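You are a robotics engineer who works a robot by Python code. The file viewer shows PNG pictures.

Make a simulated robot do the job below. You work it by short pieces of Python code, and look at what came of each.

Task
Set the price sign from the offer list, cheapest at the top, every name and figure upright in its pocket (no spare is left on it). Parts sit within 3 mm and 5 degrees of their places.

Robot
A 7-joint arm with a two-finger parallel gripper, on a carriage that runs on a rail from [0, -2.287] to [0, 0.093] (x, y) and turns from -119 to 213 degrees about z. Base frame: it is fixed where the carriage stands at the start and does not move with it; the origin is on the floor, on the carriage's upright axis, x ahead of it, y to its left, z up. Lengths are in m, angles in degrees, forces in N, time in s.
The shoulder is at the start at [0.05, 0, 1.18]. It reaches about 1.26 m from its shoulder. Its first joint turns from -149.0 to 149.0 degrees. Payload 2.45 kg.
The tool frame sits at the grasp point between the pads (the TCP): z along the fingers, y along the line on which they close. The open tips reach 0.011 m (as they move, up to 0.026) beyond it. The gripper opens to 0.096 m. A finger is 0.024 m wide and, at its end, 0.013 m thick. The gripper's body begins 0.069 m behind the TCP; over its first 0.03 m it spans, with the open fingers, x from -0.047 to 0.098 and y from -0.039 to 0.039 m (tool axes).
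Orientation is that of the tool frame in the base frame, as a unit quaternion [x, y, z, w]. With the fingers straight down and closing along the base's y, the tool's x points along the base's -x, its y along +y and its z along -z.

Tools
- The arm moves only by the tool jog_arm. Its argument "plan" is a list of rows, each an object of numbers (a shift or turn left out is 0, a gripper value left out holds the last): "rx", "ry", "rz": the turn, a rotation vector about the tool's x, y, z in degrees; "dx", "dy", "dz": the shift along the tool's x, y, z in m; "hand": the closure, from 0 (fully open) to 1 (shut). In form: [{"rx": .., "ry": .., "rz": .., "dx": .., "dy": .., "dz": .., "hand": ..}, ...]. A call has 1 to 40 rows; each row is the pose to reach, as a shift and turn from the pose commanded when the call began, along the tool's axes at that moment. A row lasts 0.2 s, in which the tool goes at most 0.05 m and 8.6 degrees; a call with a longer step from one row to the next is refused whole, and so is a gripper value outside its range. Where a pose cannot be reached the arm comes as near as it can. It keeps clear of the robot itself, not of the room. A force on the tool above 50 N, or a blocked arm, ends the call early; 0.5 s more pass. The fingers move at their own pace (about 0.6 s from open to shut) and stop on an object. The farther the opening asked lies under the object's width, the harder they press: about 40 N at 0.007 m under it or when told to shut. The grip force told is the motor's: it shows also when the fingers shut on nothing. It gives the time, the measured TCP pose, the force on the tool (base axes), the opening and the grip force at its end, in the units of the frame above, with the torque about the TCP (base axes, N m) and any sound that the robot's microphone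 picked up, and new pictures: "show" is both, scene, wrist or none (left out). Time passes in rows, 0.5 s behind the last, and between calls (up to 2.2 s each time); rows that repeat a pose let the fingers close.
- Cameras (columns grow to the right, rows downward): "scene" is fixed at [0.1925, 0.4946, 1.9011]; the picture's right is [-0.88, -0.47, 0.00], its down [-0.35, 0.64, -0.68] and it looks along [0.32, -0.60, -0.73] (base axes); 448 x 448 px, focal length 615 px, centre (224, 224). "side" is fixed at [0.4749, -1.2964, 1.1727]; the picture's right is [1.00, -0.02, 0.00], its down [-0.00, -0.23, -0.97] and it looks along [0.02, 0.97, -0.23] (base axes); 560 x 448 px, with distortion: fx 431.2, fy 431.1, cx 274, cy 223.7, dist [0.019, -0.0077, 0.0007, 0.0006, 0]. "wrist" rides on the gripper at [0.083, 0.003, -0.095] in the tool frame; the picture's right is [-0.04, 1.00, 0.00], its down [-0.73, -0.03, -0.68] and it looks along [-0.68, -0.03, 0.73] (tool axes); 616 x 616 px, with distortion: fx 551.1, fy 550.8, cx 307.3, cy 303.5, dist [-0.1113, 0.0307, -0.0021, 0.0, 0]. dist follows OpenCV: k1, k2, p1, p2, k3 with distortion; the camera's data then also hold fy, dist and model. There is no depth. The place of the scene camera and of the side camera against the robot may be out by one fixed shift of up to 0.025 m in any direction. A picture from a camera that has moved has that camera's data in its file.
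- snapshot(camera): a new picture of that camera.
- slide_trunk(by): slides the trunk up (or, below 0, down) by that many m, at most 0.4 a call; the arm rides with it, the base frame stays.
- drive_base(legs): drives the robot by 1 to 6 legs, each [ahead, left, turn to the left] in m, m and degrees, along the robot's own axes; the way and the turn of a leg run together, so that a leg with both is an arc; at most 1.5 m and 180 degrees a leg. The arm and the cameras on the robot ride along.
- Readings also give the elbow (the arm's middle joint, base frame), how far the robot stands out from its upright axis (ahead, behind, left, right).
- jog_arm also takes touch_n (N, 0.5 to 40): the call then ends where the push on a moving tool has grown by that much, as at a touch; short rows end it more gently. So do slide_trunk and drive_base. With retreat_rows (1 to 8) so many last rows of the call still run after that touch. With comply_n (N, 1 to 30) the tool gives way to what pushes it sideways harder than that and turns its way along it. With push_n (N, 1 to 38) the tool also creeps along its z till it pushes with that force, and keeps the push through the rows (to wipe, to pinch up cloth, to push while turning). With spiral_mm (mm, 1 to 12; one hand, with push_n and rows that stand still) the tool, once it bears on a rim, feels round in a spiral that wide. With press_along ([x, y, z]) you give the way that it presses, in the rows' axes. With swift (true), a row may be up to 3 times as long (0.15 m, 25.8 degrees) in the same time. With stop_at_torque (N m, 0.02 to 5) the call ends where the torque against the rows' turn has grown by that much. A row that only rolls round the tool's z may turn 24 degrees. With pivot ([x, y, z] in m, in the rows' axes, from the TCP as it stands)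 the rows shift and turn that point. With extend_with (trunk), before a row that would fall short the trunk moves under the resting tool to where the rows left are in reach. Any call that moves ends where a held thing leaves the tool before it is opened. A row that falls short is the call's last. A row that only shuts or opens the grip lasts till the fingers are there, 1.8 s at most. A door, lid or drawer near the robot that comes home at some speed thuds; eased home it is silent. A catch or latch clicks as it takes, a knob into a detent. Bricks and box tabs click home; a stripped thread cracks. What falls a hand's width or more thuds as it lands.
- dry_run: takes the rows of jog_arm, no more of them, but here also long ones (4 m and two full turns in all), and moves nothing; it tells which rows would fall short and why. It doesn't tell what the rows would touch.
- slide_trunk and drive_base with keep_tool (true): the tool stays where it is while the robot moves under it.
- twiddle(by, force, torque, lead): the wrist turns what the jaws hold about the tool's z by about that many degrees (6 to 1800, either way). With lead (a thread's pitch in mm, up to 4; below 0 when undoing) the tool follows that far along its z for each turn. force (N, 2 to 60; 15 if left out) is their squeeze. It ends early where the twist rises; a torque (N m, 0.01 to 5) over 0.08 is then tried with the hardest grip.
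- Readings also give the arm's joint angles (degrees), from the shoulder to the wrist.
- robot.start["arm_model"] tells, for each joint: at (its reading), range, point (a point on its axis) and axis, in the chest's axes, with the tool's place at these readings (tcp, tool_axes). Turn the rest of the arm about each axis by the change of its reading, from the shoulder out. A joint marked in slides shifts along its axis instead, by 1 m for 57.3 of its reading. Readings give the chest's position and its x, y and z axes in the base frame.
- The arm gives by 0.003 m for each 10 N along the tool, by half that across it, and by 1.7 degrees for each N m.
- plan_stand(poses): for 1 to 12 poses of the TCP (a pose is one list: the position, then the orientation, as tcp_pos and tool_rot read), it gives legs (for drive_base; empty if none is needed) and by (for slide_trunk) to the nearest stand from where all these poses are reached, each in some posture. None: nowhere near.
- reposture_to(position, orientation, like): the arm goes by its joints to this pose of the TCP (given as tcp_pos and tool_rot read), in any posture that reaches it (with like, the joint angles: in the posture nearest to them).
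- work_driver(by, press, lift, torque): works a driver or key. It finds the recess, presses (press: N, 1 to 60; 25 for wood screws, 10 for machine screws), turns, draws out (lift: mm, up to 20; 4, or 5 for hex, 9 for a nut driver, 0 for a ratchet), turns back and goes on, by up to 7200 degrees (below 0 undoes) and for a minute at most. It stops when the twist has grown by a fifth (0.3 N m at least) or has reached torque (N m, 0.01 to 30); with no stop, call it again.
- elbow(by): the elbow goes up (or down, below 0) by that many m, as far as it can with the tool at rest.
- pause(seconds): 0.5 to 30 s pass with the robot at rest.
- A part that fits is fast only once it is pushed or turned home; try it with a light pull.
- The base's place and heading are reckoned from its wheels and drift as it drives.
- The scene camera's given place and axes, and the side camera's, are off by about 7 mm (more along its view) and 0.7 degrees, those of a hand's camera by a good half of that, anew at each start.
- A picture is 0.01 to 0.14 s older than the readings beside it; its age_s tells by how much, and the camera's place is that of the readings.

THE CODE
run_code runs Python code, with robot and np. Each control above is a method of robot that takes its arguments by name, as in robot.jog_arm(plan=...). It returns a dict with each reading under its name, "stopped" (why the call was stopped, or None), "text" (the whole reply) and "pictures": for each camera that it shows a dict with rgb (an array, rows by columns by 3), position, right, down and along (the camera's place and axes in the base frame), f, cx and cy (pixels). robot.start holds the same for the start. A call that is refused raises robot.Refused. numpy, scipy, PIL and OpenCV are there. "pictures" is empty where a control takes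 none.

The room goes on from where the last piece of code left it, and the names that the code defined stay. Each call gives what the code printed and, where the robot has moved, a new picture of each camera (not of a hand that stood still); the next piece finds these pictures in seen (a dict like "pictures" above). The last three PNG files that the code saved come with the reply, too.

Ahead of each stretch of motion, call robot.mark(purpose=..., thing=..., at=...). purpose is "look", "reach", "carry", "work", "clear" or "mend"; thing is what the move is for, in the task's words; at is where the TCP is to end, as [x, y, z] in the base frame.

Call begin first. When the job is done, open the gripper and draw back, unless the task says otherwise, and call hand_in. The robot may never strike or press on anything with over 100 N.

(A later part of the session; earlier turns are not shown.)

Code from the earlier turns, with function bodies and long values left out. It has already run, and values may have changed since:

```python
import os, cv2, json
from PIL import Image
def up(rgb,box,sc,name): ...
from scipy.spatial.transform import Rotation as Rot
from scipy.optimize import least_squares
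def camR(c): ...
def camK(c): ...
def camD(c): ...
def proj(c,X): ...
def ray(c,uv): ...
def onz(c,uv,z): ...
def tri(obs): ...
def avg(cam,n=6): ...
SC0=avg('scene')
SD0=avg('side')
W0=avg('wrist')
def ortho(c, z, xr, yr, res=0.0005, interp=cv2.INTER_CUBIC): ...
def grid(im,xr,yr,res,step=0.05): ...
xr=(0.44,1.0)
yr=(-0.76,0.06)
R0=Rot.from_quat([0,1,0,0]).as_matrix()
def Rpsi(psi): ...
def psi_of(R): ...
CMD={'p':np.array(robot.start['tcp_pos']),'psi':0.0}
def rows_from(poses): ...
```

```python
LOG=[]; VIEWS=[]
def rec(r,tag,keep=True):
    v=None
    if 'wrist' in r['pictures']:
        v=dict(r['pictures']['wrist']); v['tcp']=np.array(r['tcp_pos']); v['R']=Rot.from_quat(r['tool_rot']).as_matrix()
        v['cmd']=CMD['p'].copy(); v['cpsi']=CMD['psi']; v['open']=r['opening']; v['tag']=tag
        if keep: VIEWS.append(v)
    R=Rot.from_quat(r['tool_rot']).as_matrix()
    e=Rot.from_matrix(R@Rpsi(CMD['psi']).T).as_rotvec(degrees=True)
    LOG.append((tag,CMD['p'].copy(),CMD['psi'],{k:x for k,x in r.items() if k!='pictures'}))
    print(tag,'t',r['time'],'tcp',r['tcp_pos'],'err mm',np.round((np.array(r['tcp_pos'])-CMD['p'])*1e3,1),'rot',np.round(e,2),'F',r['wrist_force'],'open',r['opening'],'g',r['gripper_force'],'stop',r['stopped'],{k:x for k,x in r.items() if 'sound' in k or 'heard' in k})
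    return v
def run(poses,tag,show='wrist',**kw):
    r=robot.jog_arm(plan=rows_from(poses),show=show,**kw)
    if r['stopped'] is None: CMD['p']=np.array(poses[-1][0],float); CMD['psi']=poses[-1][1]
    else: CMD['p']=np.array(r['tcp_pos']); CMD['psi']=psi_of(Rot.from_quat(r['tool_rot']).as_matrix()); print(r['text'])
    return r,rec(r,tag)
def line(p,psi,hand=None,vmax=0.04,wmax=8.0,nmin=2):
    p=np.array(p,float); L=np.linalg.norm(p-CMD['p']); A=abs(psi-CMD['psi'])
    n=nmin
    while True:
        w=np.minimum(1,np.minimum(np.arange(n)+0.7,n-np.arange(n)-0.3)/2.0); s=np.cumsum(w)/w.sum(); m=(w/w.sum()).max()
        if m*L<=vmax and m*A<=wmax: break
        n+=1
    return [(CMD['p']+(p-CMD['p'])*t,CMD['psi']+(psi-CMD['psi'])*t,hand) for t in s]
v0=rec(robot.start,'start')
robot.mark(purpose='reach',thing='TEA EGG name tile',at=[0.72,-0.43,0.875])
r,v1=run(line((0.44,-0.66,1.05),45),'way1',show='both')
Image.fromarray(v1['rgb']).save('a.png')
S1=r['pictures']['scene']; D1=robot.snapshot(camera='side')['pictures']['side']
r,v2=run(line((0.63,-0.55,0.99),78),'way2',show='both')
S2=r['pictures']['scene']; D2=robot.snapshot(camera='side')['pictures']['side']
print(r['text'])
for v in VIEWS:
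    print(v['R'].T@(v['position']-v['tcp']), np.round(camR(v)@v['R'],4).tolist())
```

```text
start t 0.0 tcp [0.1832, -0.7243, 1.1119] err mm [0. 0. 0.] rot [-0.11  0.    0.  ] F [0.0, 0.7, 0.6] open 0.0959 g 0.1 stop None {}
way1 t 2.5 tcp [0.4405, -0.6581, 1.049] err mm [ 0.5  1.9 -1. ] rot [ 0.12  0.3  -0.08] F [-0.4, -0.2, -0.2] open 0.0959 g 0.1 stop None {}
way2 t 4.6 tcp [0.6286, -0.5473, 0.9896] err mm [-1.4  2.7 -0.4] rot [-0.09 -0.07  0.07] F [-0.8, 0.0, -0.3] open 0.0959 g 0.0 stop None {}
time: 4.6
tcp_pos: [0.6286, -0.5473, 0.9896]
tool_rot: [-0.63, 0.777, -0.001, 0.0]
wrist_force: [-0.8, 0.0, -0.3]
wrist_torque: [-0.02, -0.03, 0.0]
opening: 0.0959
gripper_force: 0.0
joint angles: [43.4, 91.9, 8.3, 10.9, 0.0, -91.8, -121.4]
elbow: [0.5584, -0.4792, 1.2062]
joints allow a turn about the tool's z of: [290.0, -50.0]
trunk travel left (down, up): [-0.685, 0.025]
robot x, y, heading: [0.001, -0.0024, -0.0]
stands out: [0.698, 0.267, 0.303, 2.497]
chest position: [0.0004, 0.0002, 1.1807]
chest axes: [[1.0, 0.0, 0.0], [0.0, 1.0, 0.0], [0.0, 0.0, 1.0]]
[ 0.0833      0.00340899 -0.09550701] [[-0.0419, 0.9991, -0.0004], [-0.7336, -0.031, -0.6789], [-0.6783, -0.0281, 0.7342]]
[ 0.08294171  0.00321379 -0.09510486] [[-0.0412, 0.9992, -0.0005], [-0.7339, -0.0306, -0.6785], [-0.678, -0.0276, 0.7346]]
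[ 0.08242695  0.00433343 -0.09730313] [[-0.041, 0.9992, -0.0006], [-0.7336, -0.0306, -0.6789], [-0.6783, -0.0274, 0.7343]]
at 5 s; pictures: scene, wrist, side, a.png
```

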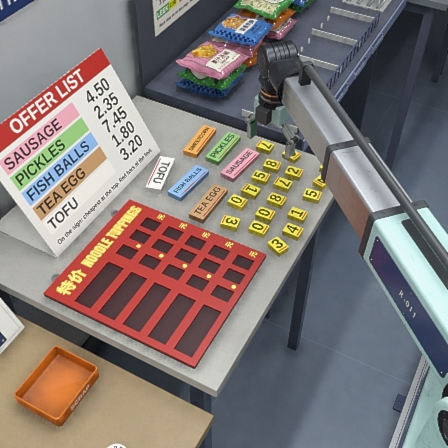

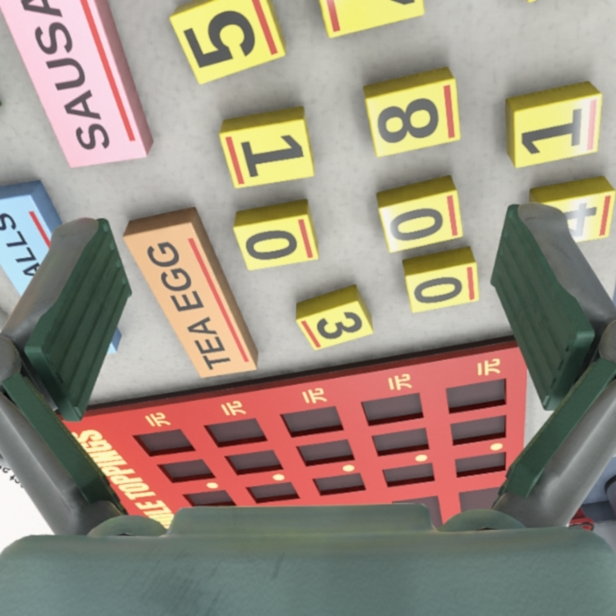

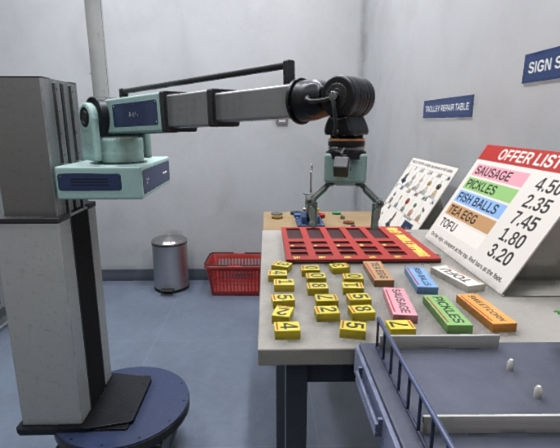

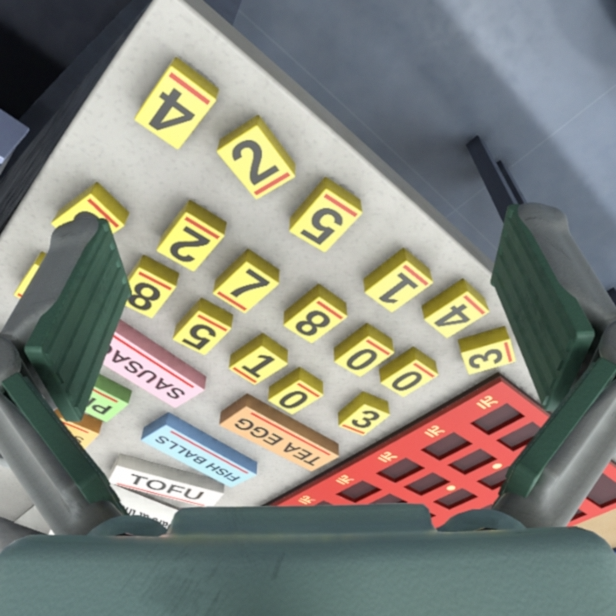

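```python
for v in VIEWS:
    R=Rpsi(v['cpsi']); print(np.round(R.T@(v['position']-v['cmd']),4), np.round(camR(v)@R,4).tolist(), v['position'])
for i in range(3):
    p=robot.snapshot(camera='wrist')['pictures']['wrist']; print(p['position'],p['along'],p['age_s'], np.abs(p['rgb'].astype(float)-v2['rgb']).mean())
print(seen['wrist']['position'])
g1=cv2.cvtColor(p['rgb'],cv2.COLOR_RGB2GRAY).astype(np.float32)[20:380,140:480]; g2=cv2.cvtColor(v2['rgb'],cv2.COLOR_RGB2GRAY).astype(np.float32)[20:380,140:480]
print(cv2.phaseCorrelate(g1,g2))
init={'TOFU':(826,210,195),'CORN':(1089,245,3),'FISH':(835,337,-6),'PICK':(1097,358,-1),'EGG':(772,467,0),'SAUS':(1038,472,-7),
'7a':(1190,516,180),'0a':(831,567,0),'3f':(717,595,188),'1f':(914,586,178),'5a':(1005,585,2),'8a':(1095,595,0),'5b':(1194,640,-12),
'0b':(741,704,0),'0c':(821,695,2),'8b':(915,699,0),'7b':(1010,686,180),'2a':(1097,695,0),'3a':(696,808,-28),'4a':(791,826,0),'1a':(879,806,0),'5c':(1005,814,3),'2b':(1103,821,-103),'4b':(1192,812,1)}
def o2w(c,r): return np.array([1.0-r*0.0006,0.06-c*0.0006,0.865])
# hand-picked top-face centres
obs0={'4b':(360,369),'2b':(416,365),'5c':(474,364),'2a':(413,410),'7b':(459.5,411),'8b':(514,404),'5b':(358,428),'8a':(409.5,440),'5a':(455,441),'1f':(502,439),'7a':(358.5,463),'SAUS':(432,471)}
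obs1={'4b':(172,112),'2b':(256,164),'5c':(324,222),'2a':(188,241),'7b':(247,286),'8b':(313,320),'5a':(201,334),'1f':(258,364),'0a':(294,396),'3f':(364,418),'0c':(360,355),'0b':(406,377),'1a':(398,285),'4a':(455,313),'EGG':(278,438)}
obs2={'5a':(230,38),'1f':(268,158),'8b':(414,118),'1a':(556,130),'0a':(277,242),'0c':(422,223),'0b':(443,288),'3f':(336,325),'EGG':(194,303)}
for k in obs1:
    o=[(v,ob[k]) for v,ob in ((W0,obs0),(v1,obs1),(v2,obs2)) if k in ob]
    if len(o)>1: print(k,tri(o))
```

```text
[ 0.0833  0.0036 -0.0955] [[-0.0419, 0.9991, 0.0016], [-0.7336, -0.0297, -0.679], [-0.6783, -0.0296, 0.7342]] [ 0.0999 -0.7207  1.2074]
[ 0.081   0.0038 -0.0943] [[-0.0426, 0.9991, -0.0056], [-0.7354, -0.0351, -0.6768], [-0.6763, -0.0247, 0.7362]] [ 0.38   -0.7146  1.1443]
[ 0.08    0.0063 -0.097 ] [[-0.0398, 0.9992, 0.001], [-0.7345, -0.0286, -0.678], [-0.6774, -0.0277, 0.7351]] [ 0.6072 -0.6269  1.087 ]
[ 0.6072 -0.6269  1.087 ] [ 0.1679  0.6569 -0.7351] 0.044 1.2759511862596278
[ 0.6072 -0.6269  1.087 ] [ 0.1679  0.6569 -0.7351] 0.044 1.9114196815089672
[ 0.6072 -0.6269  1.087 ] [ 0.1679  0.6569 -0.7351] 0.044 2.330632976331028
[ 0.6072 -0.6269  1.087 ]
((0.00415049437370385, -0.0173221271022328), 0.9625165623794367)
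4b (array([ 0.52278029, -0.68510052,  0.84868347]), [array([1.2, 0.1]), array([-1.7, -1.4])])
2b (array([ 0.51441386, -0.63062022,  0.85306016]), [array([1. , 0.2]), array([-1.2, -1.3])])
5c (array([ 0.51770336, -0.57231395,  0.85167019]), [array([0.9, 0.4]), array([-0.9, -1.3])])
2a (array([ 0.5868703 , -0.62786535,  0.8541632 ]), [array([0.1, 0. ]), array([-0.1, -0.1])])
7b (array([ 0.58982532, -0.57683958,  0.85584902]), [array([0.7, 0.3]), array([-0.6, -0.9])])
8b (array([ 0.58685323, -0.51620693,  0.85144335]), [array([1. , 0.2]), array([0.5, 0.6]), array([-1. , -3.7])])
5a (array([ 0.65544939, -0.56966002,  0.85113312]), [array([1.8, 0.1]), array([0.1, 0.1]), array([-2.1, -5.1])])
1f (array([ 0.65576172, -0.5136737 ,  0.85019913]), [array([ 1.7, -0.3]), array([-0.2,  1.9]), array([-1., -6.])])
0a (array([ 0.66598715, -0.46395986,  0.85020072]), [array([1.2, 1.1]), array([-1. , -2.5])])
3f (array([ 0.6489687 , -0.39431437,  0.84905583]), [array([0.8, 1. ]), array([-0.5, -1.9])])
0c (array([ 0.59030601, -0.46003573,  0.85199153]), [array([2.2, 2.3]), array([-1.6, -4.7])])
0b (array([ 0.58344318, -0.41247954,  0.85223852]), [array([1.5, 1.9]), array([-1. , -3.5])])
1a (array([ 0.52240023, -0.49339676,  0.84931271]), [array([0.9, 0.8]), array([-0.6, -1.8])])
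EGG (array([ 0.72660016, -0.43125811,  0.84816105]), [array([0.5, 0.6]), array([-0.5, -1.2])])
at 5 s; pictures: none, as the robot has not moved
```

```python
from scipy.ndimage import map_coordinates, gaussian_filter1d
NAMES=['TOFU','CORN','FISH','PICK','EGG','SAUS']
M={}  # model parameters
def dcam(c,d):
    c2=dict(c); R=camR(c); c2['position']=c['position']+R.T@d[:3]; R2=Rot.from_rotvec(d[3:]).as_matrix().T@R
    c2['right'],c2['down'],c2['along']=R2; return c2
# coarse point bundle
keys=list(init); sc_uv={k:proj(SC0,o2w(*init[k][:2]))[0] for k in keys}
side_o={'TOFU':(856,221),'CORN':(1131,254),'FISH':(870,345),'PICK':(1131,369),'EGG':(803,477),'SAUS':(1076,484),'7a':(1228,527),'0a':(861,580),'3f':(750,607),'1f':(946,596),'5a':(1041,596),'8a':(1130,606),'5b':(1232,651),'0b':(772,716),'0c':(853,705),'8b':(949,710),'7b':(1047,696),'2a':(1133,705),'3a':(728,818),'4a':(822,836),'1a':(913,817),'5c':(1043,826),'2b':(1142,830),'4b':(1233,822)}
sd_uv={k:proj(SD0,o2w(*side_o[k]))[0] for k in keys}
def f0(x):
    he,ds,dd=x[:6],x[6:12],x[12:18]; z=x[18]; T={k:np.r_[x[19+2*i:21+2*i],z] for i,k in enumerate(keys)}; r=[]
    for c,ob in ((dcam(W0,he),obs0),(dcam(v1,he),obs1),(dcam(v2,he),obs2),(dcam(SC0,ds),sc_uv),(dcam(SD0,dd),sd_uv)):
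        r.append(((proj(c,[T[k] for k in ob])-np.array(list(ob.values())))/(1.5 if len(ob)<20 else 0.5)).ravel())
    r+= [he/np.r_[[.004]*3,[.008]*3],ds/np.r_[[.015]*3,[.012]*3],dd/np.r_[[.015]*3,[.012]*3]]
    return np.concatenate(r)
x0=np.r_[np.zeros(18),0.85,np.concatenate([o2w(*init[k][:2])[:2] for k in keys])]
s0=least_squares(f0,x0,x_scale=0.01); x=s0.x
print(np.round(x[:19],4),np.sqrt(np.mean(s0.fun**2)))
M['he']=x[:6].copy();M['scene']=x[6:12].copy();M['side']=x[12:18].copy();M['zt']=np.array([x[18]])
for i,k in enumerate(keys): M['T'+k]=np.r_[x[19+2*i:21+2*i],np.radians(init[k][2])]
M['dims']=np.array([0.030,0.118,0.038,0.016])
cs=dcam(SC0,M['scene'])
def o2t(c,r,z): return onz(cs,proj(SC0,o2w(c,r)),z)[0]
zs=x[18]-0.002
for c,r in [(103,186),(632,186),(632,793),(103,793),(229.5,334.5),(399,334.5),(485,334.5),(557,334.5),(229.5,734.5),(557,734.5),(557,534.5),(130,301),(329,368)]: print(c,r,np.round(o2t(c,r,zs),4))
print(tri([(dcam(v1,M['he']),(502,381)),(cs,proj(SC0,o2w(632,793))[0]),(dcam(SD0,M['side']),(250+145/4,130+518/4))]))
up(v2['rgb'],(200,260,560,520),3.5,'a.png')
up(v2['rgb'],(100,40,480,300),3.5,'b.png')
```

```text
[ 0.0022 -0.002  -0.0035 -0.0046 -0.0031 -0.0081  0.0148 -0.0067  0.0221
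  0.0019 -0.0043 -0.0062  0.0158  0.0089 -0.0049 -0.0063 -0.0052 -0.0015
  0.8518] 0.5052284224752741
103 186 [ 0.8917 -0.0257  0.8498]
632 186 [ 0.8945 -0.345   0.8498]
632 793 [ 0.5285 -0.3478  0.8498]
103 793 [ 0.5259 -0.0284  0.8498]
229.5 334.5 [ 0.8029 -0.1027  0.8498]
399 334.5 [ 0.8037 -0.205   0.8498]
485 334.5 [ 0.8042 -0.2569  0.8498]
557 334.5 [ 0.8046 -0.3004  0.8498]
229.5 734.5 [ 0.5617 -0.1045  0.8498]
557 734.5 [ 0.5634 -0.3022  0.8498]
557 534.5 [ 0.684  -0.3013  0.8498]
130 301 [ 0.8225 -0.0425  0.8498]
329 368 [ 0.7832 -0.1629  0.8498]
(array([ 0.53052141, -0.34754052,  0.84952839]), [array([-1.2, -1.3]), array([-0.9, -0.2]), array([-1. , -0.4])])
at 5 s; pictures: a.png, b.png
```

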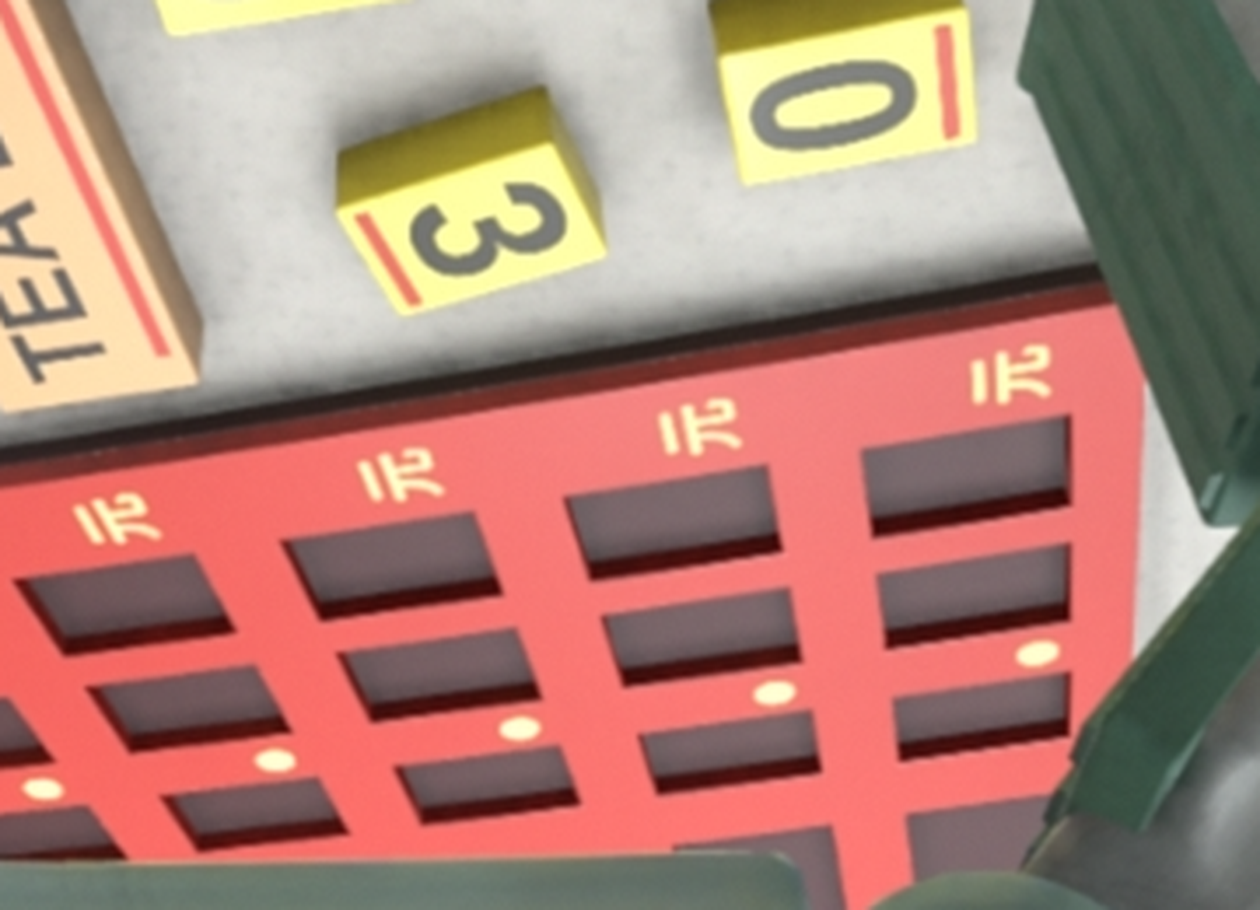

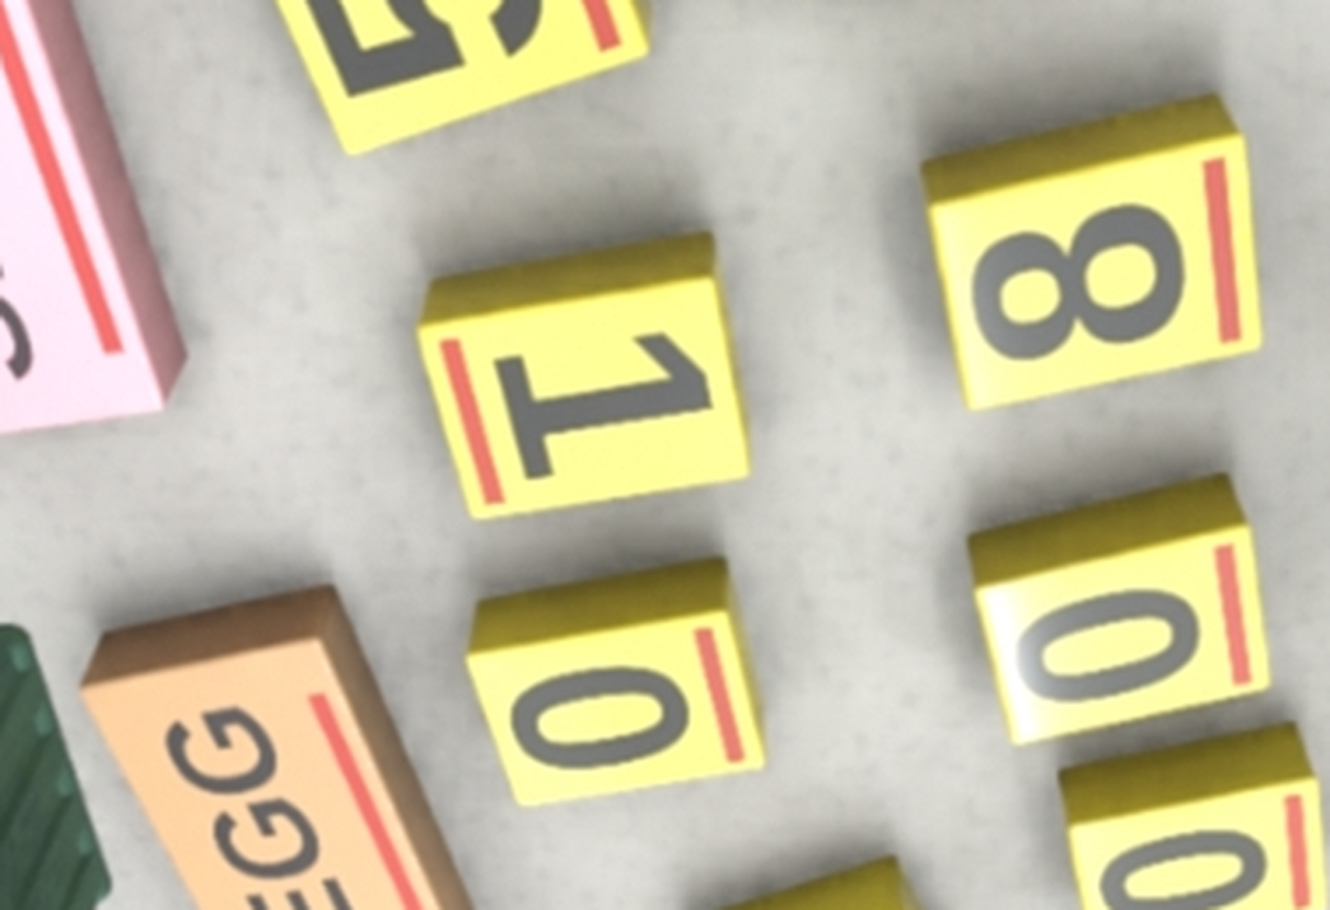

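```python
M['sign']=np.array([0.6835,-0.2059,np.radians(-0.4),0.8498])   # middle row, first digit pocket
M['sg']=np.array([0.102,-0.052,-0.095,0.060,0.032,0.120,0.040,0.006])
STATE={k:'table' for k in keys}
def rect(x,y,th,w,h,z):
    u=np.array([np.cos(th),np.sin(th),0]); r=np.array([np.sin(th),-np.cos(th),0]); c=np.array([x,y,z])
    return np.array([c+u*h/2-r*w/2,c+u*h/2+r*w/2,c-u*h/2+r*w/2,c-u*h/2-r*w/2])
def pocket_c(M,i,j):
    x,y,th,z=M['sign']; g=M['sg']; a=(2-i)*g[3]; b=[g[0],0,g[1],g[2]][j]
    return np.array([x+a*np.cos(th)-b*np.sin(th),y+a*np.sin(th)+b*np.cos(th),z])
def quad(M,o):
    if o[0] in('top','bot'):
        k=o[1]; d=M['dims']; return rect(*M['T'+k],d[1] if k in NAMES else d[0],d[2],M['zt'][0]-(d[3] if o[0]=='bot' else 0))
    c=pocket_c(M,o[1],o[2]); g=M['sg']
    return rect(c[0],c[1],M['sign'][2],g[5] if o[2]==0 else g[4],g[6],c[2]-(g[7] if o[0]=='floor' else 0))
def polymask(polys,shape=(616,616),d=5):
    m=np.zeros(shape,np.uint8)
    for p in polys: cv2.fillPoly(m,[np.array(p,np.int32)],1)
    return cv2.dilate(m,np.ones((2*d+1,2*d+1),np.uint8))>0
MOPEN=polymask([[(0,322),(48,240),(60,220),(108,216),(133,292),(82,420),(68,424),(135,514),(172,512),(178,504),(430,502),(440,518),(492,503),(556,412),(545,410),(490,282),(508,203),(560,204),(616,298),(616,420),(572,526),(616,540),(616,616),(0,616),(0,545),(48,530),(0,450)]])
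def occl(M,cp,X,skip,boxes):
    out=np.zeros(len(X),bool)
    for k,(x,y,th,w,h,z0,z1) in boxes.items():
        if k==skip: continue
        R=np.array([[np.cos(th),np.sin(th),0],[np.sin(th),-np.cos(th),0],[0,0,1]]); c=np.array([x,y,(z0+z1)/2]); hs=np.array([h/2,w/2,(z1-z0)/2])+0.0012
        o=(X-c)@R.T; d=(cp-X)@R.T; d[np.abs(d)<1e-9]=1e-9
        t1=(-hs-o)/d; t2=(hs-o)/d; tn=np.minimum(t1,t2).max(1); tf=np.maximum(t1,t2).min(1)
        out|=(tf>np.maximum(tn,0))
    return out
def boxes_of(M,state):
    d=M['dims']; B={}
    for k,s in state.items():
        w=d[1] if k in NAMES else d[0]
        if s=='table': B[k]=(*M['T'+k],w,d[2],M['zt'][0]-d[3],M['zt'][0])
        elif isinstance(s,tuple):
            c=pocket_c(M,*s); z0=c[2]-M['sg'][7]; B[k]=(c[0],c[1],M['sign'][2],w,d[2],z0,z0+d[3])
    return B
def samp(img,uv):
    return np.stack([map_coordinates(img[...,ch],[uv[...,1],uv[...,0]],order=1,mode='nearest') for ch in range(3)],-1)
def edge_pts(c,img,Q,e,kind,rad,mask=None,occ=None,thr=5):
    A,B=Q[e],Q[(e+1)%4]; cen=Q.mean(0)
    Yc=(Q-c['position'])@camR(c).T
    L=np.linalg.norm(B-A); n=10 if L<0.06 else 26
    t=np.linspace(0.004/L,1-0.004/L,n); X=A+(B-A)*t[:,None]
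    Y=(X-c['position'])@camR(c).T; ok=(Y[:,2]>0.02)&(np.hypot(Y[:,0],Y[:,1])<0.95*Y[:,2])
    if not ok.any(): return np.zeros((0,2))
    uv=proj(c,X); tg=proj(c,X+(B-A)*0.01)-uv; tg/=np.linalg.norm(tg,axis=1,keepdims=True)
    od=(A+B)/2-cen; od/=np.linalg.norm(od); ov=proj(c,X+od*0.001)-uv
    nr=np.c_[tg[:,1],-tg[:,0]]; nr*=np.sign((nr*ov).sum(1))[:,None]
    H,W=img.shape[:2]; ok&=(uv[:,0]>rad+2)&(uv[:,0]<W-rad-3)&(uv[:,1]>rad+2)&(uv[:,1]<H-rad-3)
    if mask is not None:
        ui=np.clip(uv.round().astype(int),0,[W-1,H-1]); ok&=~mask[ui[:,1],ui[:,0]]
    if ok.sum()<2: return np.zeros((0,2))
    if occ is not None: ok&=~occ(X)
    if ok.sum()<2: return np.zeros((0,2))
    uv,nr,tg,X=uv[ok],nr[ok],tg[ok],X[ok]; s=np.arange(-rad-1.5,rad+1.51,0.25)
    pr=np.mean([samp(img,uv[:,None]+nr[:,None]*s[None,:,None]+tg[:,None]*q) for q in(-1,0,1)],0)
    g=gaussian_filter1d(pr,2.4,axis=1,order=1,mode='nearest')*4; mag=np.linalg.norm(g,axis=2)
    if kind=='top':
        a,b=np.meshgrid(np.linspace(.05,.95,12),np.linspace(.05,.95,12)); Pn=Q[0]+a.ravel()[:,None]*(Q[1]-Q[0])+b.ravel()[:,None]*(Q[3]-Q[0])
        pu=proj(c,Pn); pu=pu[(pu[:,0]>0)&(pu[:,0]<W-1)&(pu[:,1]>0)&(pu[:,1]<H-1)]
        if mask is not None and len(pu): pu=pu[~mask[pu[:,1].astype(int),pu[:,0].astype(int)]]
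        if len(pu)<5: return np.zeros((0,2))
        cc=samp(img,pu); ref=np.median(cc[cc.sum(1)>=np.median(cc.sum(1))],0)
        mag=mag*(((pr-ref)*g).sum(2)>0)
    elif kind=='rim': mag=np.maximum(g[...,0],0)*1.3
    elif kind=='floor': mag=np.maximum(-g[...,1],0)*1.5
    w=mag*np.exp(-0.5*(s/(rad*1.0))**2); i=w.argmax(1); out=[]
    for q in range(len(uv)):
        j=i[q]
        while 0<j<len(s)-1 and max(mag[q,j-1],mag[q,j+1])>mag[q,j]: j+=1 if mag[q,j+1]>mag[q,j-1] else -1
        if j<=1 or j>=len(s)-2 or mag[q,j]<thr: continue
        a,b,cc_=mag[q,j-1:j+2]; dn=a-2*b+cc_; off=0.5*(a-cc_)/dn if dn<0 else 0
        out.append(uv[q]+nr[q]*(s[j]+0.25*off))
    return np.array(out).reshape(-1,2)
def nrm(c,uv):
    n=cv2.undistortPointsIter(np.array(uv,float).reshape(-1,1,2),camK(c),camD(c),None,None,(3,50,1e-9)).reshape(-1,2); return np.c_[n,np.ones(len(n))]
def vcam(M,v):
    if v['kind']=='wrist': return dcam(dcam(v,M['he']),M.get('V'+v['tag'],np.zeros(6)))
    return dcam(v,M[v['kind']])
def measure(M,v,rad):
    c=vcam(M,v); img=v['rgb'].astype(np.float32); st=v['state']; B=boxes_of(M,st); out=[]; cp=c['position']
    filled=[s for s in st.values() if isinstance(s,tuple)]
    objs=[(a,k) for k in st if st[k]=='table' for a in(('top','bot') if v['kind']!='scene' else('top',))]
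    objs+=[(a,i,j) for i in range(5) for j in range(4) if (i,j) not in filled for a in(('rim','floor') if v['kind']=='wrist' else ('rim',)) if v['kind']!='side']
    for o in objs:
        Q=quad(M,o); cen=Q.mean(0)
        for e in range(4):
            mid=(Q[e]+Q[(e+1)%4])/2; od=(mid-cen)/np.linalg.norm(mid-cen); vd=(cp-mid); fac=od@vd/vd[2]
            if o[0]=='bot' and fac<0.25: continue
            if o[0]=='floor' and fac>-0.4: continue
            uv=edge_pts(c,img,Q,e,o[0],rad,v.get('mask'),lambda X:occl(M,cp,X,o[1],B))
            if len(uv)>=3: out.append((o,e,uv,nrm(v,uv)))
    v['meas']=out
    if out:
        v['N']=np.concatenate([m[3] for m in out]); v['I']=np.concatenate([[i]*len(m[3]) for i,m in enumerate(out)])
def vres(M,v,cache=None):
    c=vcam(M,v); R=camR(c); cache={} if cache is None else cache; A=[];B=[]
    for o,e,_,_ in v['meas']:
        if o not in cache: cache[o]=quad(M,o)
        A.append(cache[o][e]);B.append(cache[o][(e+1)%4])
    n=np.cross((np.array(A)-c['position'])@R.T,(np.array(B)-c['position'])@R.T); n/=np.hypot(n[:,0],n[:,1])[:,None]
    return (n[v['I']]*v['N']).sum(1)*v['f']
SIGV=np.r_[[0.0008]*3,[0.0015]*3]
def bundle(views,free,rads=(4,2.5,2),verbose=True,sig=0.8):
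    for rad in rads:
        for v in views: measure(M,v,rad if v['kind']=='wrist' else min(rad,1.5))
        sz=[len(M[k]) for k in free]; x0=np.concatenate([M[k] for k in free]); ix=np.r_[0,np.cumsum(sz)]
        def un(x):
            m=dict(M)
            for i,k in enumerate(free): m[k]=x[ix[i]:ix[i+1]]
            return m
        def f(x):
            m=un(x); ca={}; r=np.concatenate([vres(m,v,ca) for v in views if v['meas']])
            r=np.sign(r)*0.5*np.sqrt(np.log1p((r/0.5)**2))/sig; pr=[]
            for k in free:
                if k=='he': pr.append(m[k]/np.r_[[.004]*3,[.008]*3])
                elif k in('scene','side'): pr.append(m[k]/np.r_[[.015]*3,[.012]*3])
                elif k[0]=='V': pr.append(m[k]/SIGV)
                elif k[0]=='T': pr.append((m[k]-M[k])/np.array([.003,.003,.08]))
                else: pr.append((m[k]-M[k])/0.01)
            return np.concatenate([r]+pr)
        s=least_squares(f,x0,x_scale=0.001,max_nfev=12); M.update({k:np.array(a) for k,a in un(s.x).items()})
    if verbose:
        for v in views:
            r=vres(M,v); print(v['tag'],len(r),'med',np.round(np.median(np.abs(r)),2),np.round(M.get('V'+v['tag'],np.zeros(1))*1e3,1))
    cov=np.linalg.pinv(s.jac.T@s.jac); sd=np.sqrt(np.diag(cov)); return {k:sd[ix[i]:ix[i+1]] for i,k in enumerate(free)}
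def draw(v,name,sc=2,box=None,extra=()):
    im=cv2.resize(v['rgb'],None,fx=sc,fy=sc,interpolation=cv2.INTER_CUBIC); c=vcam(M,v)
    T=lambda uv:((uv+0.5)*sc-0.5)
    for o,e,uv,_ in v.get('meas',[]):
        Q=quad(M,o); p=T(proj(c,Q[e]+(Q[(e+1)%4]-Q[e])*np.linspace(0,1,8)[:,None]))
        cv2.polylines(im,[(p*16).astype(np.int32)],False,(0,80,255),1,cv2.LINE_AA,4)
        for q in T(uv): cv2.circle(im,(int(q[0]*16),int(q[1]*16)),20,(0,255,0),-1,cv2.LINE_AA,4)
    for Q,col in extra:
        for e in range(len(Q)):
            p=T(proj(c,Q[e]+(Q[(e+1)%len(Q)]-Q[e])*np.linspace(0,1,8)[:,None])); cv2.polylines(im,[(p*16).astype(np.int32)],False,col,1,cv2.LINE_AA,4)
    if box: im=im[box[1]*sc:box[3]*sc,box[0]*sc:box[2]*sc]
    Image.fromarray(im).save(name)
for v in VIEWS: v.update(kind='wrist',mask=MOPEN,state=dict(STATE)); M['V'+v['tag']]=np.zeros(6)
SC0.update(kind='scene',tag='scene',state=dict(STATE)); SD0.update(kind='side',tag='side',state=dict(STATE),mask=polymask([[(372,312),(384,312),(392,333),(505,333),(505,448),(372,448)]],(448,560),2))
import time; t0=time.time()
sd=bundle(VIEWS+[SC0,SD0],[k for k in M])
print(time.time()-t0)
for k in ['he','scene','side','zt','dims','sign','sg','TEGG']: print(k,np.round(M[k]*1e3,1),np.round(sd[k]*1e3,1))
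draw(v1,'a.png');draw(v2,'b.png');draw(SC0,'c.png',4,(30,110,360,380))
```

```text
start 814 med 0.16 [0.1 0.1 0.  0.2 0.6 0.1]
way1 1793 med 0.09 [-0.1  0.2 -0.9 -0.3 -0.5 -1. ]
way2 1407 med 0.11 [-0.  -0.4  0.7  0.  -0.2  0.8]
scene 2112 med 0.09 [0.]
side 1453 med 0.22 [0.]
16.639575004577637
he [ 1.3 -0.5 -3.  -1.1 -1.3 -1.3] [0.9 2.3 2.5 1.  1.6 1.8]
scene [-2.6 -1.  24.1  6.3  6.6 -4.9] [2.8 2.7 3.9 1.  1.8 1.6]
side [13.2 11.3 -4.4 -2.2 -1.6  1.4] [1.9 3.3 2.1 0.9 2.3 0.8]
zt [852.3] [3.4]
dims [ 29.8 119.5  39.7  14.7] [0.1 0.3 0.1 0.1]
sign [ 686.  -204.6    3.2  850.8] [0.9 0.9 2.2 3.4]
sg [102.5 -51.8 -95.6  59.8  30.6 120.2  41.    5.1] [0.3 0.2 0.3 0.1 0.1 0.4 0.1 0.1]
TEGG [ 725.  -428.8  -21.7] [0.7 0.7 2.8]
at 5 s; pictures: a.png, b.png, c.png
```

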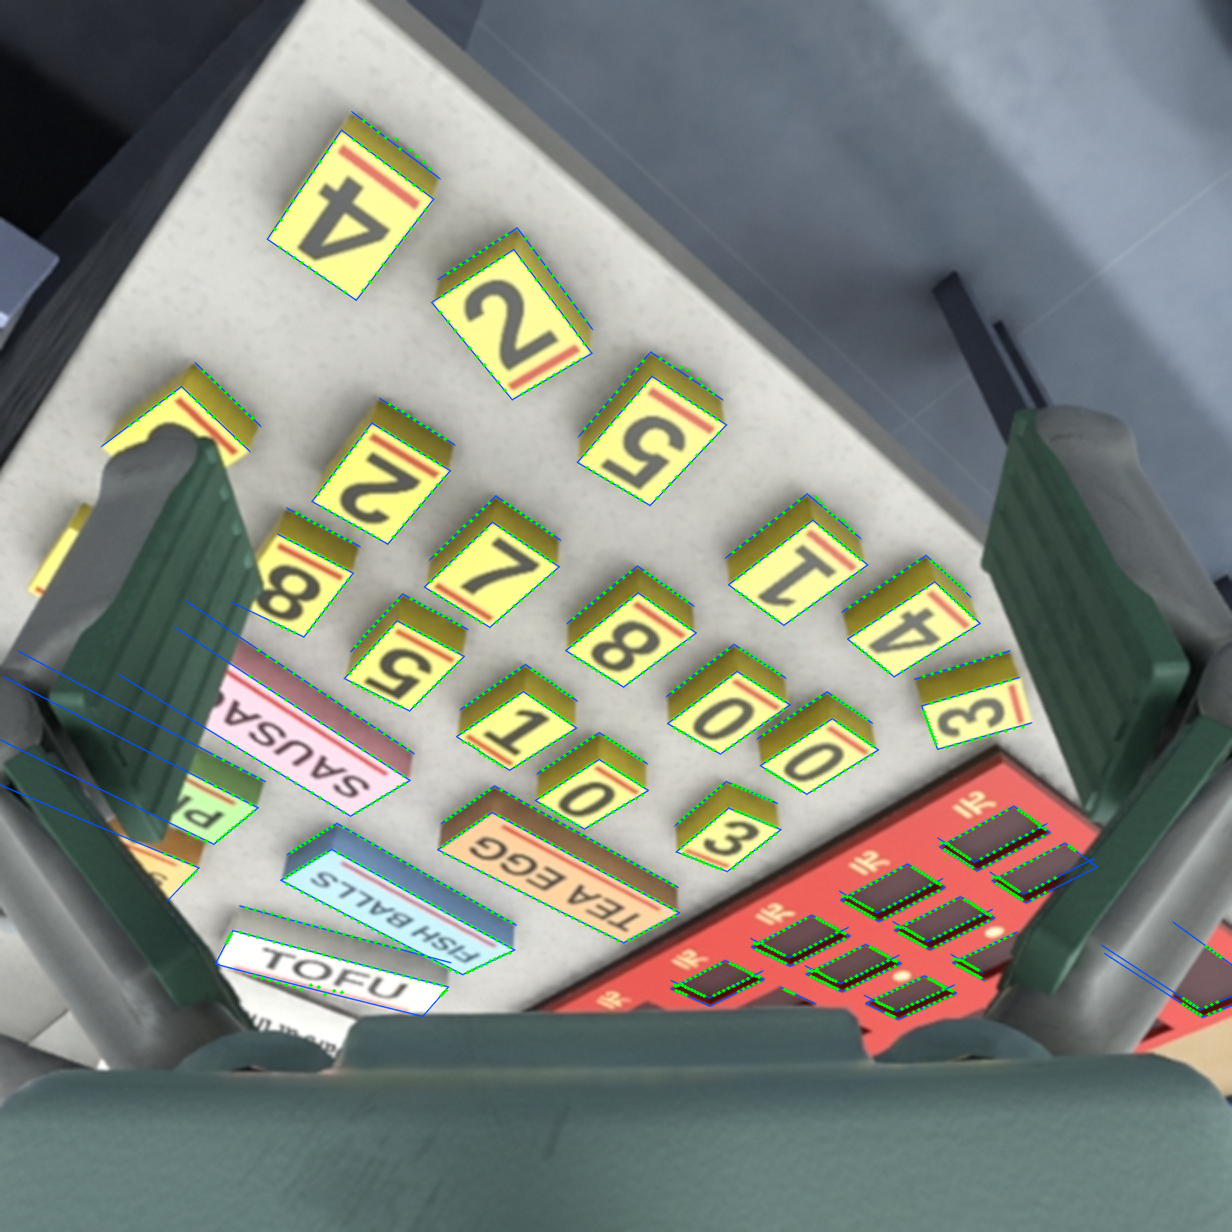

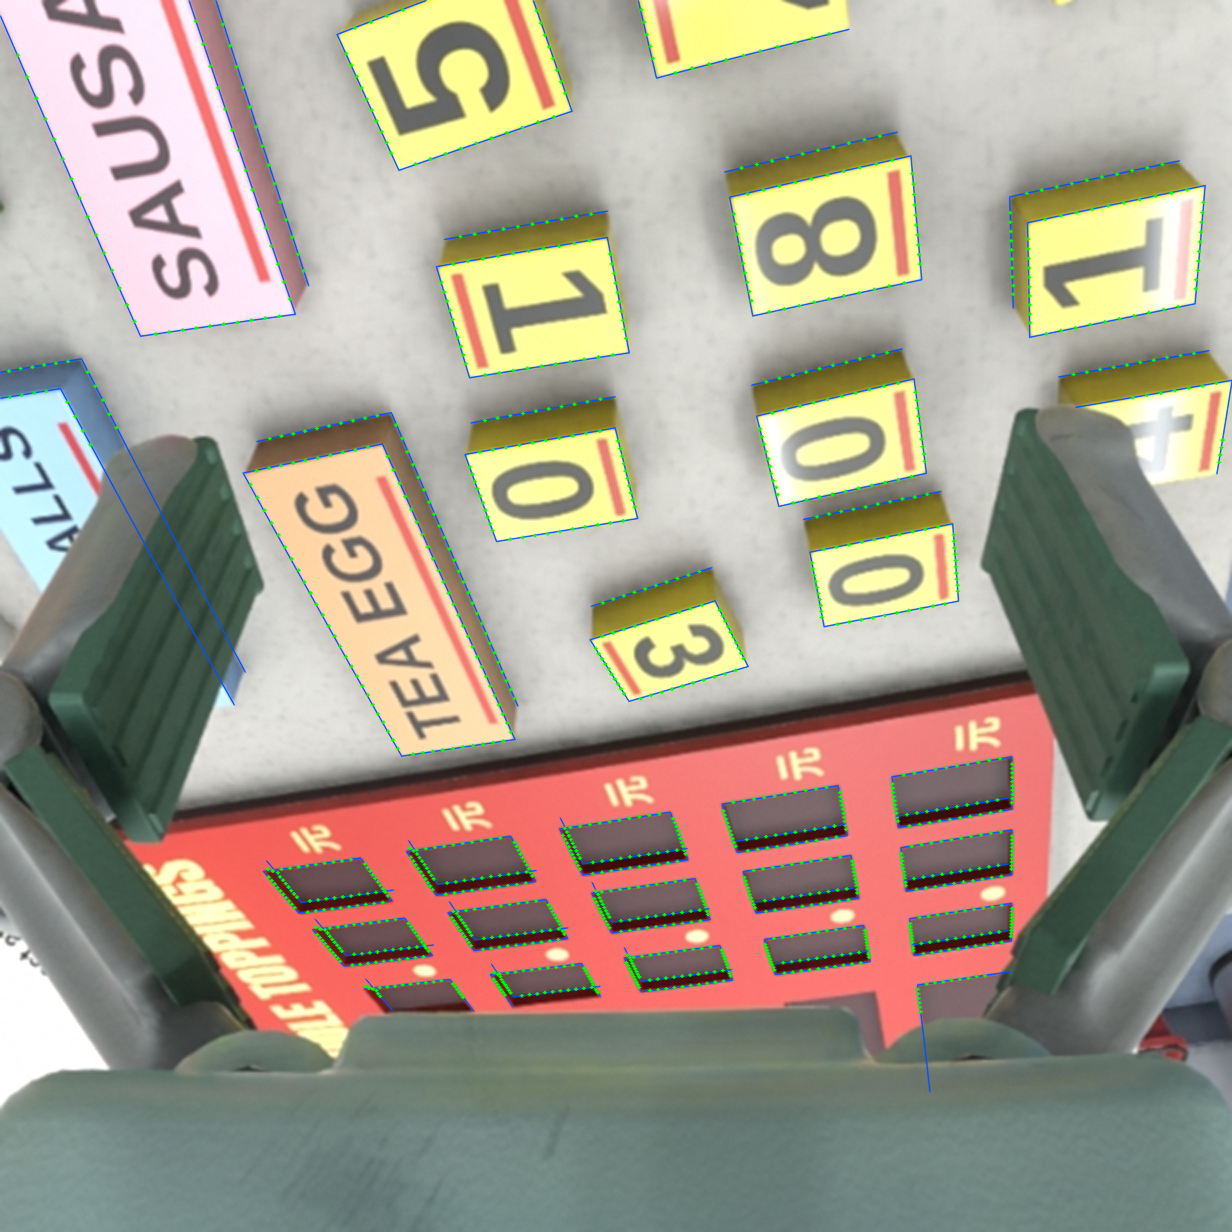

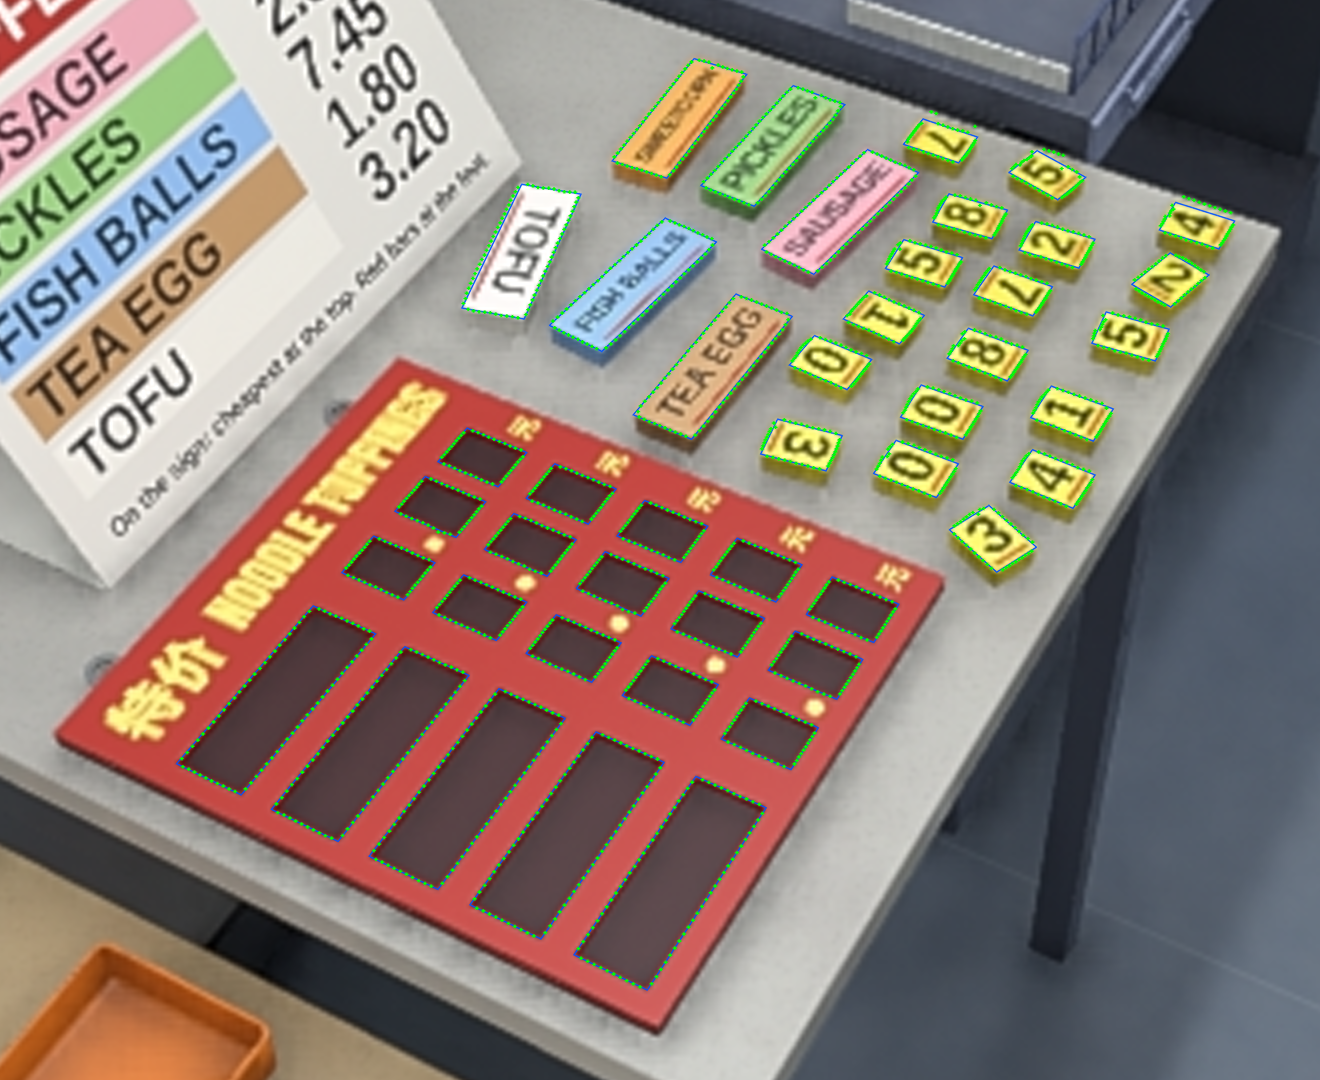

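```python
c=dcam(dict(v1,position=np.array([0.083,0.0034,-0.0955]),right=camR(v1)[0]@v1['R'],down=camR(v1)[1]@v1['R'],along=camR(v1)[2]@v1['R']),M['he'])
TC0=dict(v1,position=np.array([0.083,0.0034,-0.0955]),right=camR(v1)[0]@v1['R'],down=camR(v1)[1]@v1['R'],along=camR(v1)[2]@v1['R'])
def crop_pts(rgb,box,sc,pts):
    im=cv2.resize(rgb[box[1]:box[3],box[0]:box[2]],None,fx=sc,fy=sc,interpolation=cv2.INTER_CUBIC)
    im=(255*(im/255.)**0.7).astype(np.uint8)
    for u in range((box[0]//10+1)*10,box[2],10):
        X=int((u-box[0]+.5)*sc); cv2.line(im,(X,0),(X,8),(255,0,0),1); 
        if u%20==0: cv2.putText(im,str(u),(X-12,22),0,0.4,(255,0,0),1)
    for u in range((box[1]//10+1)*10,box[3],10):
        X=int((u-box[1]+.5)*sc); cv2.line(im,(0,X),(8,X),(255,0,0),1); 
        if u%20==0: cv2.putText(im,str(u),(10,X+4),0,0.4,(255,0,0),1)
    for q in pts: cv2.drawMarker(im,(int((q[0]-box[0]+.5)*sc),int((q[1]-box[1]+.5)*sc)),(255,0,0),cv2.MARKER_CROSS,10,1)
    return im
pts=proj(c,[[sx*0.012,sy*y,0.011] for sx in(1,-1) for sy in(1,-1) for y in(0.048,0.061)]); print(pts)
Image.fromarray(np.hstack([crop_pts(v2['rgb'],(30,190,150,320),5,pts),crop_pts(v2['rgb'],(470,190,590,320),5,pts)])).save('a.png')
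cs=vcam(M,SD0); tc=v2['tcp']; 
pts=proj(cs,[tc+v2['R']@np.array([sx*0.012,sy*y,0.011]) for sx in(1,-1) for sy in(1,-1) for y in(0.048,0.061)])
Image.fromarray(crop_pts(D2['rgb'],(285,120,405,245),8,pts)).save('b.png')
for k in keys: print(k,np.round(M['T'+k][:2],4),np.round(np.degrees(M['T'+k][2]),1))
```

```text
[[503.29749321 213.96157481]
 [556.84416426 212.77061544]
 [101.87053485 227.55061849]
 [ 50.98832556 229.86034396]
 [485.71717134 290.08757388]
 [533.70752072 288.63806007]
 [127.33646385 300.74489253]
 [ 81.39032346 302.08986561]]
TOFU [ 0.88   -0.4605] 194.6
CORN [ 0.8588 -0.6221] 3.2
FISH [ 0.8033 -0.4677] -5.9
PICK [ 0.7911 -0.6268] -1.7
EGG [ 0.725  -0.4288] -1.2
SAUS [ 0.7225 -0.5897] -6.9
7a [ 0.6972 -0.6827] 180.7
0a [ 0.6651 -0.4639] -2.5
3f [ 0.6484 -0.3954] 189.2
1f [ 0.6546 -0.5143] 175.6
5a [ 0.6546 -0.5701] 3.7
8a [ 0.6482 -0.6242] 5.4
5b [ 0.6217 -0.6847] -13.7
0b [ 0.582  -0.4102] 0.7
0c [ 0.5887 -0.4585] 2.1
8b [ 0.5855 -0.5153] -0.0
7b [ 0.5954 -0.5738] 180.3
2a [ 0.5888 -0.6259] 3.8
3a [ 0.5208 -0.3828] -23.4
4a [ 0.51   -0.4407] -1.5
1a [ 0.5211 -0.4942] 0.2
5c [ 0.5162 -0.5712] 6.3
2b [ 0.514  -0.6299] -104.5
4b [ 0.5183 -0.6853] 2.0
at 5 s; pictures: a.png, b.png
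```

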